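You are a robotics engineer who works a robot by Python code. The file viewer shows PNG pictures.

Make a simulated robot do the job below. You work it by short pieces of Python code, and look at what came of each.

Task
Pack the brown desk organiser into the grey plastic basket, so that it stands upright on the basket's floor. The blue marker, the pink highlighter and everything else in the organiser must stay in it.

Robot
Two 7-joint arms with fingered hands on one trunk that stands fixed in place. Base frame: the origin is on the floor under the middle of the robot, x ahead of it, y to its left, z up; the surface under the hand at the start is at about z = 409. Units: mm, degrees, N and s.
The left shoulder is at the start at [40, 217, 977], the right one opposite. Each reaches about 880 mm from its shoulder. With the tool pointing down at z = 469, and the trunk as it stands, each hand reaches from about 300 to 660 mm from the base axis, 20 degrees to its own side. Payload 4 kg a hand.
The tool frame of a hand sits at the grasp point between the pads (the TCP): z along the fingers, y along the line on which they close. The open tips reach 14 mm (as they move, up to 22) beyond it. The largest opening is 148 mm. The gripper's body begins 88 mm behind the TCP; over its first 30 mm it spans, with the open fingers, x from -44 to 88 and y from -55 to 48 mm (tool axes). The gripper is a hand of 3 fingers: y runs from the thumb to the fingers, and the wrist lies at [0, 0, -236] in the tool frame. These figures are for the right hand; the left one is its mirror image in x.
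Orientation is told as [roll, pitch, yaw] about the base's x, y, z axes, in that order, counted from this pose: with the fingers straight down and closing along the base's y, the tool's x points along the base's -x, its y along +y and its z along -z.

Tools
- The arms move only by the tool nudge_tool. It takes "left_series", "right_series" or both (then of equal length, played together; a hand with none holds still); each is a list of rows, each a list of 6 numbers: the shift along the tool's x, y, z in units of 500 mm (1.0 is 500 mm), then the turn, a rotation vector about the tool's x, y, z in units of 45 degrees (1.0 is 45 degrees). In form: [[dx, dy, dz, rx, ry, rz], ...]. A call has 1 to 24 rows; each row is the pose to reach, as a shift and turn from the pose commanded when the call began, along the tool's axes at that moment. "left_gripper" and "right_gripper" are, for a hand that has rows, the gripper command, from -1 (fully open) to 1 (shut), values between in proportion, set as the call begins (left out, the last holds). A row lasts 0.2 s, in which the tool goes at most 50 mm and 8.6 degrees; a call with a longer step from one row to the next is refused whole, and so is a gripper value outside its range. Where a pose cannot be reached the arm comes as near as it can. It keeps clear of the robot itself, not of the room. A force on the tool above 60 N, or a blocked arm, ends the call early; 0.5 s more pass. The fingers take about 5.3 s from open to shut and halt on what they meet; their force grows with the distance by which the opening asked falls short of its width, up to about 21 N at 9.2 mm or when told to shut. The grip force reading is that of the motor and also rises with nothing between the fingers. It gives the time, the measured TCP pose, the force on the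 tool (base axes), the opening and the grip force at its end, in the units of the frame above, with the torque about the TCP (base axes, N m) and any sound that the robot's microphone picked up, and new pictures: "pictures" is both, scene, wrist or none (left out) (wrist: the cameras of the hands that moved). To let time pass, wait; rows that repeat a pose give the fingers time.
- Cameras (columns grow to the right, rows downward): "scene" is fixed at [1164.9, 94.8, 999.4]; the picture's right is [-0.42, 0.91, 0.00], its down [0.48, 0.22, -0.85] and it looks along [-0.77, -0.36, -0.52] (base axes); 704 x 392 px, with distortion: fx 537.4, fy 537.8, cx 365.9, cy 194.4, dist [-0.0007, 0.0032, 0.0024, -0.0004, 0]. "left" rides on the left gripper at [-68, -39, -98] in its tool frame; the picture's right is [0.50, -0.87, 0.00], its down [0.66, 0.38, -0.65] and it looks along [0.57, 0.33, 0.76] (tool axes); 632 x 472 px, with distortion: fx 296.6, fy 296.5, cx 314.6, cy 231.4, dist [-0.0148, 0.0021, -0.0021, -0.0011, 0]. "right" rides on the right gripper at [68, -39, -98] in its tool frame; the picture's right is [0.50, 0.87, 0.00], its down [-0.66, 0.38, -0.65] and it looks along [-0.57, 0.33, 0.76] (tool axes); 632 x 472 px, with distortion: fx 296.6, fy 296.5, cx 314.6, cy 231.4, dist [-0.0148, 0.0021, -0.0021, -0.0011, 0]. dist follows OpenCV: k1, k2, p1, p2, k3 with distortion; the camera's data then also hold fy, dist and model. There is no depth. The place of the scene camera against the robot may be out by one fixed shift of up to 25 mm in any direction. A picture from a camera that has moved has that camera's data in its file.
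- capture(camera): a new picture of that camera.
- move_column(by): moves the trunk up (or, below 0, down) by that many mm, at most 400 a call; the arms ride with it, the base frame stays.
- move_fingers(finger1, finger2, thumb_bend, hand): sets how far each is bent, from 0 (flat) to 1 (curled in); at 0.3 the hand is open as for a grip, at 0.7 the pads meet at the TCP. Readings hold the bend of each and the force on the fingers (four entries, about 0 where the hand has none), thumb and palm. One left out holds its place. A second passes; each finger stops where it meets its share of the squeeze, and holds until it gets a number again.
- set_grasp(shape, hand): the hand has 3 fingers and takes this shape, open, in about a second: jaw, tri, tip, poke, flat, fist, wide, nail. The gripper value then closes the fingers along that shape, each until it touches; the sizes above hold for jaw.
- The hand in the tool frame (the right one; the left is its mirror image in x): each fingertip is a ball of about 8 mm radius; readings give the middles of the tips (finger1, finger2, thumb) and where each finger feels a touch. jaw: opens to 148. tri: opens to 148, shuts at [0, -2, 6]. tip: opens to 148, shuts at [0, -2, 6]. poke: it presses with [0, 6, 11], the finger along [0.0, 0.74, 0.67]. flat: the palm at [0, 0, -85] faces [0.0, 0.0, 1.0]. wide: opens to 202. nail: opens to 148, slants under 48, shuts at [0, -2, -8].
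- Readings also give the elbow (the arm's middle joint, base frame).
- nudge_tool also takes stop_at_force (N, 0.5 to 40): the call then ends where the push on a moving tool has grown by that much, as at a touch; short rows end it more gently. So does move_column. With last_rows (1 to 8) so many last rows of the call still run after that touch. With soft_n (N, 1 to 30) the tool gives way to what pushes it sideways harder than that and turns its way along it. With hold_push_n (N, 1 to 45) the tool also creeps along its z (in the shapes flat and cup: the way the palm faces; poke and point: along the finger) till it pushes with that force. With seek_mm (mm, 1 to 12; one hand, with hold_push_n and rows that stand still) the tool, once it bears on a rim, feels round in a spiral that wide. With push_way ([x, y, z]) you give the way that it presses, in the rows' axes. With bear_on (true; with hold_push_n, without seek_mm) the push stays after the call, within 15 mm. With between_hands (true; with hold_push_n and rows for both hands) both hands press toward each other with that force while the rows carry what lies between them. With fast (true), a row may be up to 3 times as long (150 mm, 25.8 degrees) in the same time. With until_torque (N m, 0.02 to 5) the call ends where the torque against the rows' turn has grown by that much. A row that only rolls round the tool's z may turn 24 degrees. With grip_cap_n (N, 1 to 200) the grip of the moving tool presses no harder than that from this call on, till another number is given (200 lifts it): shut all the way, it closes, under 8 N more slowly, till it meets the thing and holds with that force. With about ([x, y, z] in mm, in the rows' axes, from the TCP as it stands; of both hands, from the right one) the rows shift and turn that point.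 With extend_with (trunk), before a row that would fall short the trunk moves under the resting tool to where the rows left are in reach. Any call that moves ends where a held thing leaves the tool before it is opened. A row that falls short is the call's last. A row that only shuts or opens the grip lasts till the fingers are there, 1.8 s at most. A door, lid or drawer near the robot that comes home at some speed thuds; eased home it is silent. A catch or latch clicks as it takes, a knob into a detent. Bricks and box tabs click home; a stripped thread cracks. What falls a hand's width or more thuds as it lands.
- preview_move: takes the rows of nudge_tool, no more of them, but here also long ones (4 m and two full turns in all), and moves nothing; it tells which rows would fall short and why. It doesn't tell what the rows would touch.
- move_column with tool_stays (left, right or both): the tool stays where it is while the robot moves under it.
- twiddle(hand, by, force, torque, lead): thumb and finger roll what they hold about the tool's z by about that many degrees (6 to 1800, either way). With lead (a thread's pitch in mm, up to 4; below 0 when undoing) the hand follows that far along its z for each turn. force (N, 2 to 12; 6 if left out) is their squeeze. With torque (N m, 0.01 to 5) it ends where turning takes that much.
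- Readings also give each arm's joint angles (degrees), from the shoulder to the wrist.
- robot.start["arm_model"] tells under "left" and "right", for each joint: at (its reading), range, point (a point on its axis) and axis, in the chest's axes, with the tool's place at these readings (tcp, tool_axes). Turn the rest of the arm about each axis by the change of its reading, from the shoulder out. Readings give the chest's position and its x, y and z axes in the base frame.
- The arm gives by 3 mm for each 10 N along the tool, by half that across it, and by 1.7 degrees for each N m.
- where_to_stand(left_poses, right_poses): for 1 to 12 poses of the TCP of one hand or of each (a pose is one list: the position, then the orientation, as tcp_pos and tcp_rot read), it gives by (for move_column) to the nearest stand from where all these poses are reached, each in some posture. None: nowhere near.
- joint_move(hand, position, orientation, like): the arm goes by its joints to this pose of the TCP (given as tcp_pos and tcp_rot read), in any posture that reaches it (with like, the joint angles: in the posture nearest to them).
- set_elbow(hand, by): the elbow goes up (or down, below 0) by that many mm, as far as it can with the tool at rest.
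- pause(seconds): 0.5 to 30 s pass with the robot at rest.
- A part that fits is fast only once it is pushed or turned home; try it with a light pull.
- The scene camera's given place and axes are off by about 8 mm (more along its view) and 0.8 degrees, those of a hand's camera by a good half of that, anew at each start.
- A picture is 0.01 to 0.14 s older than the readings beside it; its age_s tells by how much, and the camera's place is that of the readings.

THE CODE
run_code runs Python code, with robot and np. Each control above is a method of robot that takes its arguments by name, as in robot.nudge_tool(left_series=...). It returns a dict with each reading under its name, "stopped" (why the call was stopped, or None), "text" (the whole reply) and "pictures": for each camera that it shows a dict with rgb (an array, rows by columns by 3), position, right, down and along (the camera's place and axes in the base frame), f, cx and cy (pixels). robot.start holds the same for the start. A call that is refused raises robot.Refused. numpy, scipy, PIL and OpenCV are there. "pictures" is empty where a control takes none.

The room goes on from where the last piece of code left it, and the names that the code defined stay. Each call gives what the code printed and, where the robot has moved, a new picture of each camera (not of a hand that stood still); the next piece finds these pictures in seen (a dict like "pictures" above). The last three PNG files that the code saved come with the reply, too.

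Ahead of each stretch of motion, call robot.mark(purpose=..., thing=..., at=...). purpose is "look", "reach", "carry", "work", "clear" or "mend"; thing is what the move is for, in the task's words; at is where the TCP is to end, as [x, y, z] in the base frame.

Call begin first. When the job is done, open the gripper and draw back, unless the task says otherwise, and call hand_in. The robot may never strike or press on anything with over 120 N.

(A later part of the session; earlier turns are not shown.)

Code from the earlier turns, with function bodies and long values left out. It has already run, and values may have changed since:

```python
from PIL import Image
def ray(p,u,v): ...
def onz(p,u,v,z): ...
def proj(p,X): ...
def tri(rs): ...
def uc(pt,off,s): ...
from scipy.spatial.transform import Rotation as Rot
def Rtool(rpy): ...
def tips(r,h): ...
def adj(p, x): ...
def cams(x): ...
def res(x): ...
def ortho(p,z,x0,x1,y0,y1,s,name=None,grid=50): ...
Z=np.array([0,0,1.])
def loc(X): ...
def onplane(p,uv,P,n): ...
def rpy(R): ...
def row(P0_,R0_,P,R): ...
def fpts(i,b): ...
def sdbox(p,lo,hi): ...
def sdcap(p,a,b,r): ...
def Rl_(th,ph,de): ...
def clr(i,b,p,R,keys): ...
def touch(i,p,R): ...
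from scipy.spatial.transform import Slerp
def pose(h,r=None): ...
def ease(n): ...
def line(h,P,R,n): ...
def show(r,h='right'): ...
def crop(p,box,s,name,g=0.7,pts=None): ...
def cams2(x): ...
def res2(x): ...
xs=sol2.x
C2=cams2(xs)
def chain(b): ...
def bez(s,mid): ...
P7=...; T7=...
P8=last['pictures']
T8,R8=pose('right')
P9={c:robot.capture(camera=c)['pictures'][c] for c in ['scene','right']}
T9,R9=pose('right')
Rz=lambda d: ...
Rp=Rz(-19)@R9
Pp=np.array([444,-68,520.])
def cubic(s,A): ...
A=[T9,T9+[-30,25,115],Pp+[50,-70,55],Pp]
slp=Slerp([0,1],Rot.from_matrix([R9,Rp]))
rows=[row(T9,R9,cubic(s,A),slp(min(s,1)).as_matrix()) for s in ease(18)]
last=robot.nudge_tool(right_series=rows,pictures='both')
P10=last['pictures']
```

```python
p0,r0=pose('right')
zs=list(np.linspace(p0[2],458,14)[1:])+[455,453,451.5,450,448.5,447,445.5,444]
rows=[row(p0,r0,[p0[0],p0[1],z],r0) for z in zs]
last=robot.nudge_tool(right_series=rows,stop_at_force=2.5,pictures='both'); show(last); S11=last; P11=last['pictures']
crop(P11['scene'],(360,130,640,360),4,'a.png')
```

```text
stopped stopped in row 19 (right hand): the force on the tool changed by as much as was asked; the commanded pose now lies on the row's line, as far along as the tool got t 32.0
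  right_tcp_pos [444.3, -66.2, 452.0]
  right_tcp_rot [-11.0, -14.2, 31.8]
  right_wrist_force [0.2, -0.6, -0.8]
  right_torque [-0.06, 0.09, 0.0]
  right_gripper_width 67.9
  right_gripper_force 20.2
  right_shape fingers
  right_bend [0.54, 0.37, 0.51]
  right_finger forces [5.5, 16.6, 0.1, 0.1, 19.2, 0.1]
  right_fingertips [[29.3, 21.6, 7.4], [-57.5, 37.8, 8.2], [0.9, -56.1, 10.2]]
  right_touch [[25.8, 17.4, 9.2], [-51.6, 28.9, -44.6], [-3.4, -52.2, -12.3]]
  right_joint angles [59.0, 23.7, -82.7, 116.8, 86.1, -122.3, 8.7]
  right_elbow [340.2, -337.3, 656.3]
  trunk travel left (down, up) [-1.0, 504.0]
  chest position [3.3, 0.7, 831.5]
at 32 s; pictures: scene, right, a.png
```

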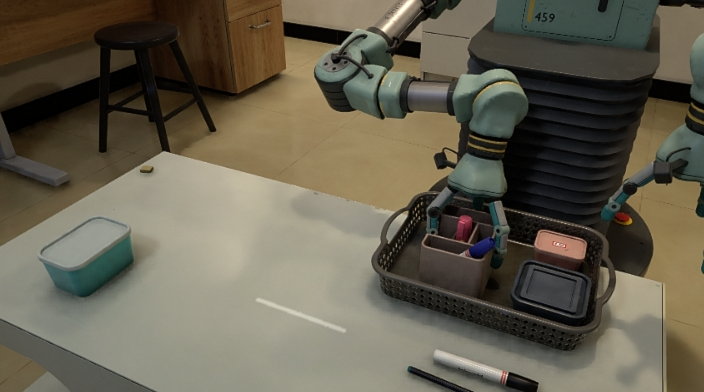

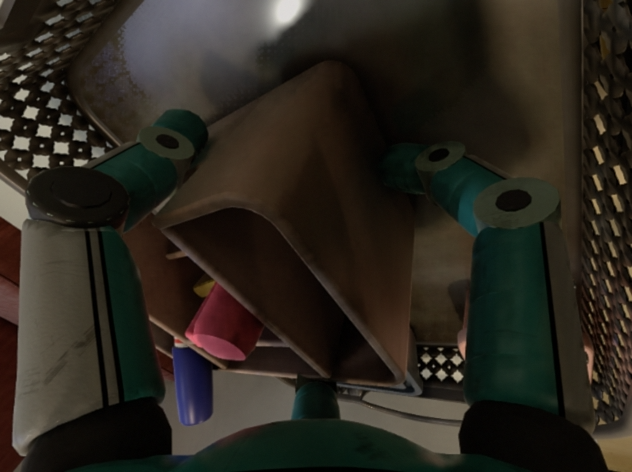

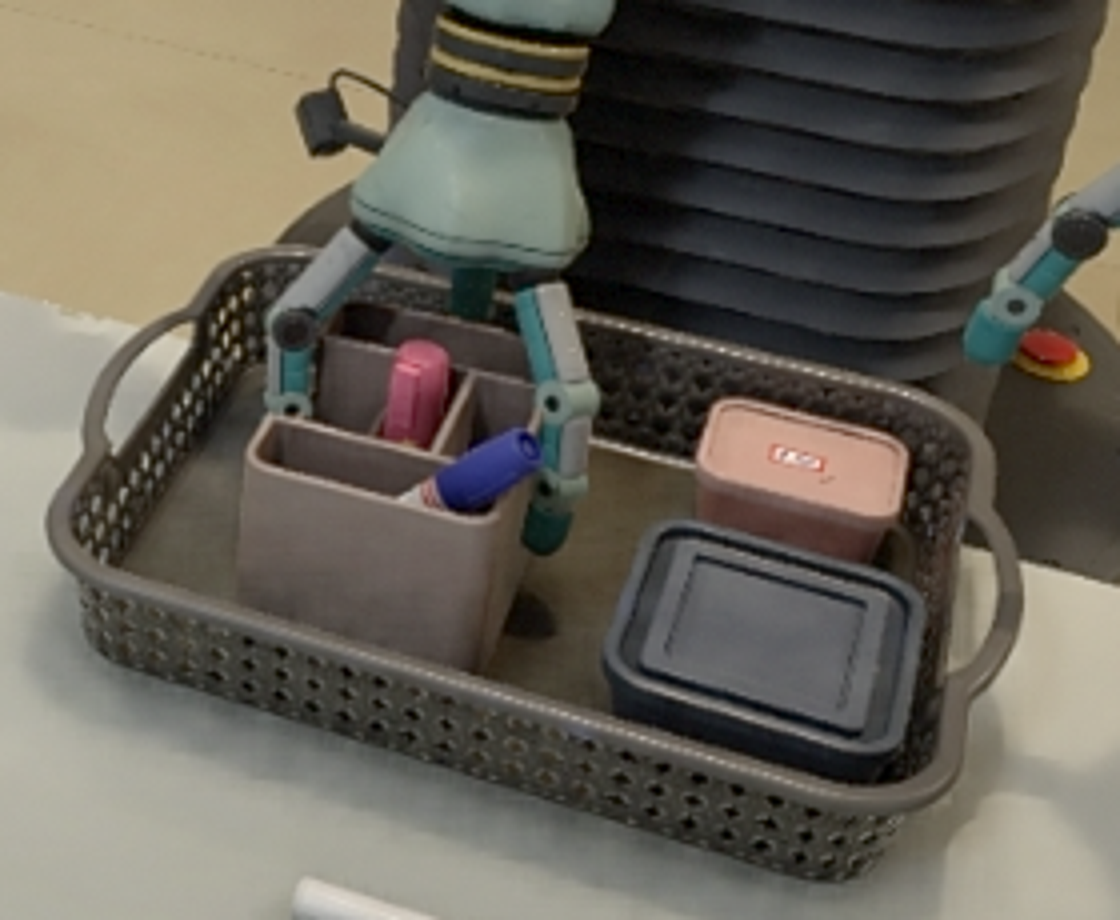

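```python
Pe=np.array([425,-90,610.])
robot.mark(purpose='clear',thing='brown desk organiser',at=[float(x) for x in Pe])
last=robot.move_fingers(finger1=0.43,finger2=0.28,thumb_bend=0.30,hand='right'); show(last)
if max(last['right_finger forces'])<0.6:
    p0,r0=pose('right')
    A=[p0,p0+[0,0,70],p0+[-5,0,130],Pe]
    last=robot.nudge_tool(right_series=[row(p0,r0,cubic(s,A),r0) for s in ease(9)],pictures='both'); show(last)
    P12=last['pictures']
    crop(P12['scene'],(360,150,640,360),4,'a.png')
    crop(P12['right'],(100,0,500,300),3,'b.png',g=0.55)
    Image.fromarray(np.hstack([ortho(adj(P12[c],xs[6*i:6*i+6]),497,350,600,-180,40,2.5) for i,c in enumerate(['scene','right'])])).save('c.png')
```

```text
stopped None t 33.3
  right_tcp_pos [444.3, -66.3, 452.3]
  right_tcp_rot [-11.1, -14.4, 31.8]
  right_wrist_force [-0.3, -0.3, 0.4]
  right_mean force [0.02, 0.15, 0.03]
  right_torque [0.02, 0.01, 0.02]
  right_gripper_width 107.8
  right_gripper_force 0.0
  right_shape fingers
  right_bend [0.43, 0.26, 0.31]
  right_finger forces [0.0, 0.0, 0.0, 0.1, 0.0, 0.0]
  right_fingertips [[48.9, 29.9, 7.0], [-75.4, 45.1, 3.5], [-0.3, -81.3, 5.3]]
  right_joint angles [58.9, 23.8, -82.6, 116.9, 85.9, -122.3, 8.7]
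  right_elbow [338.4, -339.4, 656.2]
  trunk travel left (down, up) [-1.0, 504.0]
  chest position [3.2, 0.7, 831.5]
stopped None t 35.5
  right_tcp_pos [423.8, -89.9, 608.5]
  right_tcp_rot [-11.1, -14.4, 31.8]
  right_wrist_force [0.0, 1.0, -0.6]
  right_torque [-0.01, 0.0, 0.01]
  right_gripper_width 106.0
  right_gripper_force 0.0
  right_shape fingers
  right_bend [0.43, 0.28, 0.32]
  right_finger forces [0.1, 0.0, 0.0, 0.0, 0.1, 0.1]
  right_fingertips [[50.2, 28.5, 6.2], [-72.4, 42.0, 5.3], [-0.3, -81.3, 5.3]]
  right_joint angles [84.6, 27.6, -83.2, 130.0, 116.5, -127.1, 24.0]
  right_elbow [373.8, -359.9, 805.0]
  trunk travel left (down, up) [-1.0, 504.0]
  chest position [3.2, 0.6, 831.6]
at 36 s; pictures: scene, right, a.png, b.png, c.png
```

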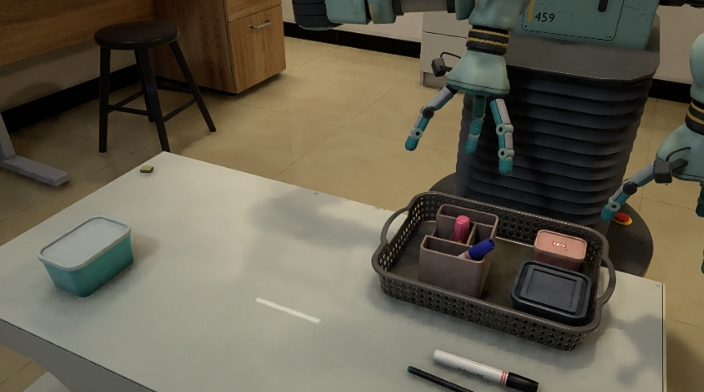

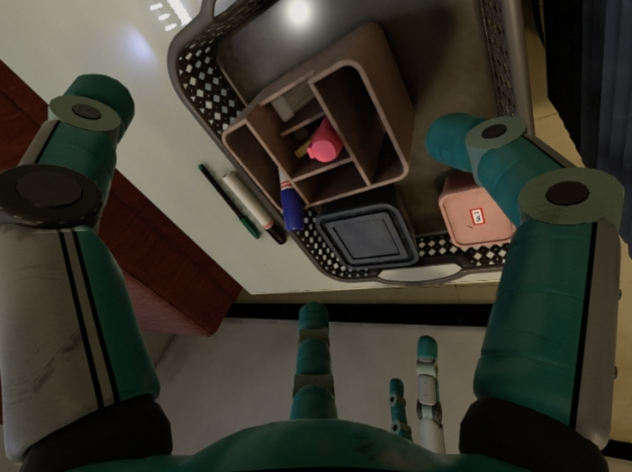

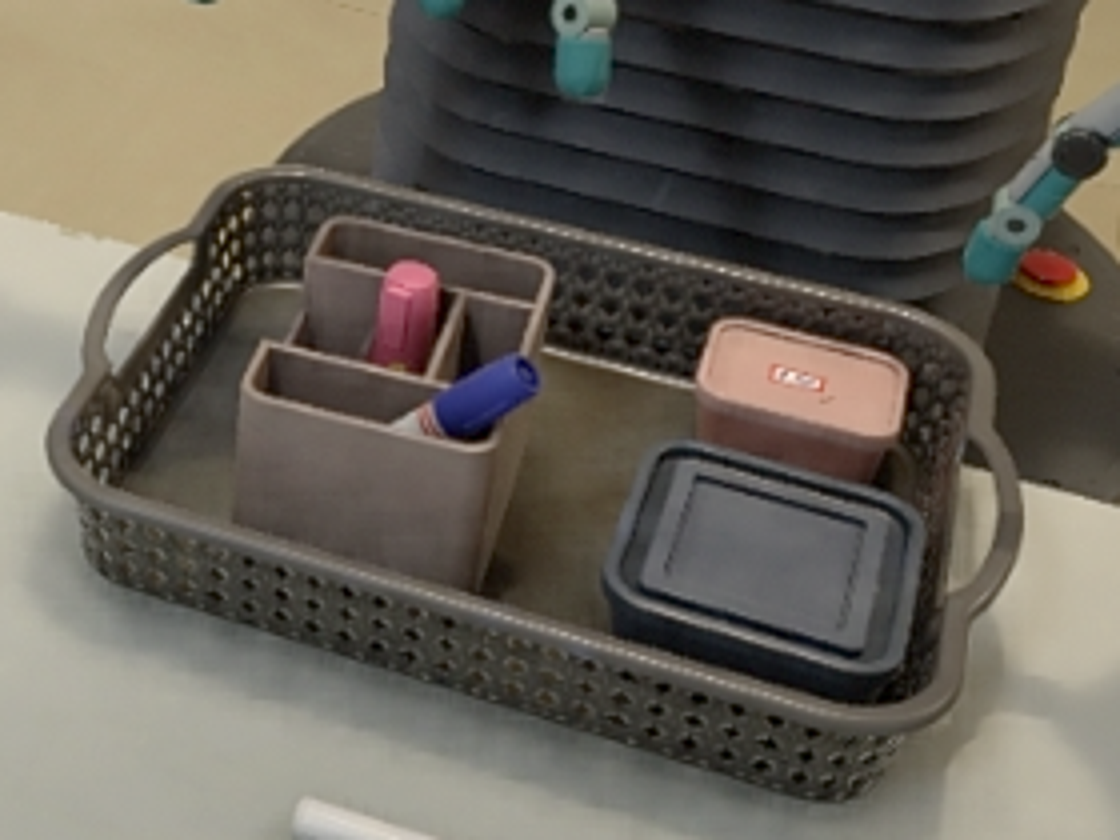

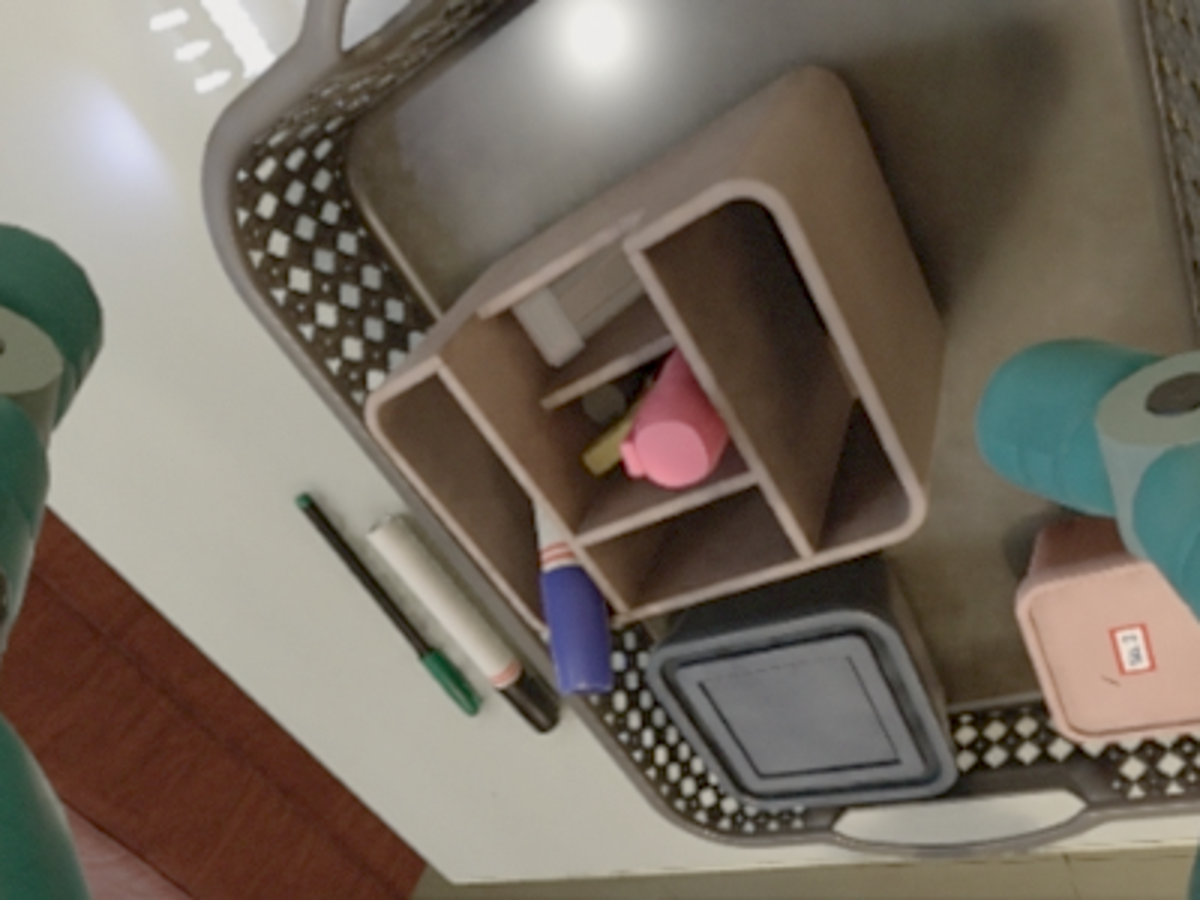

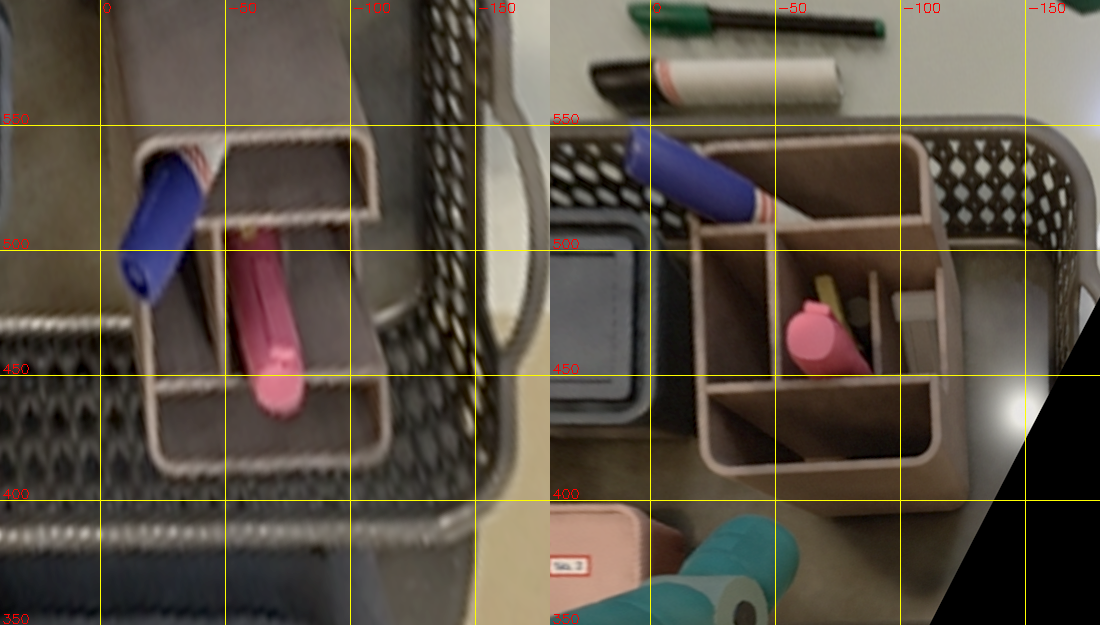

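Request:
hand_in()

```text
Handed in.
```

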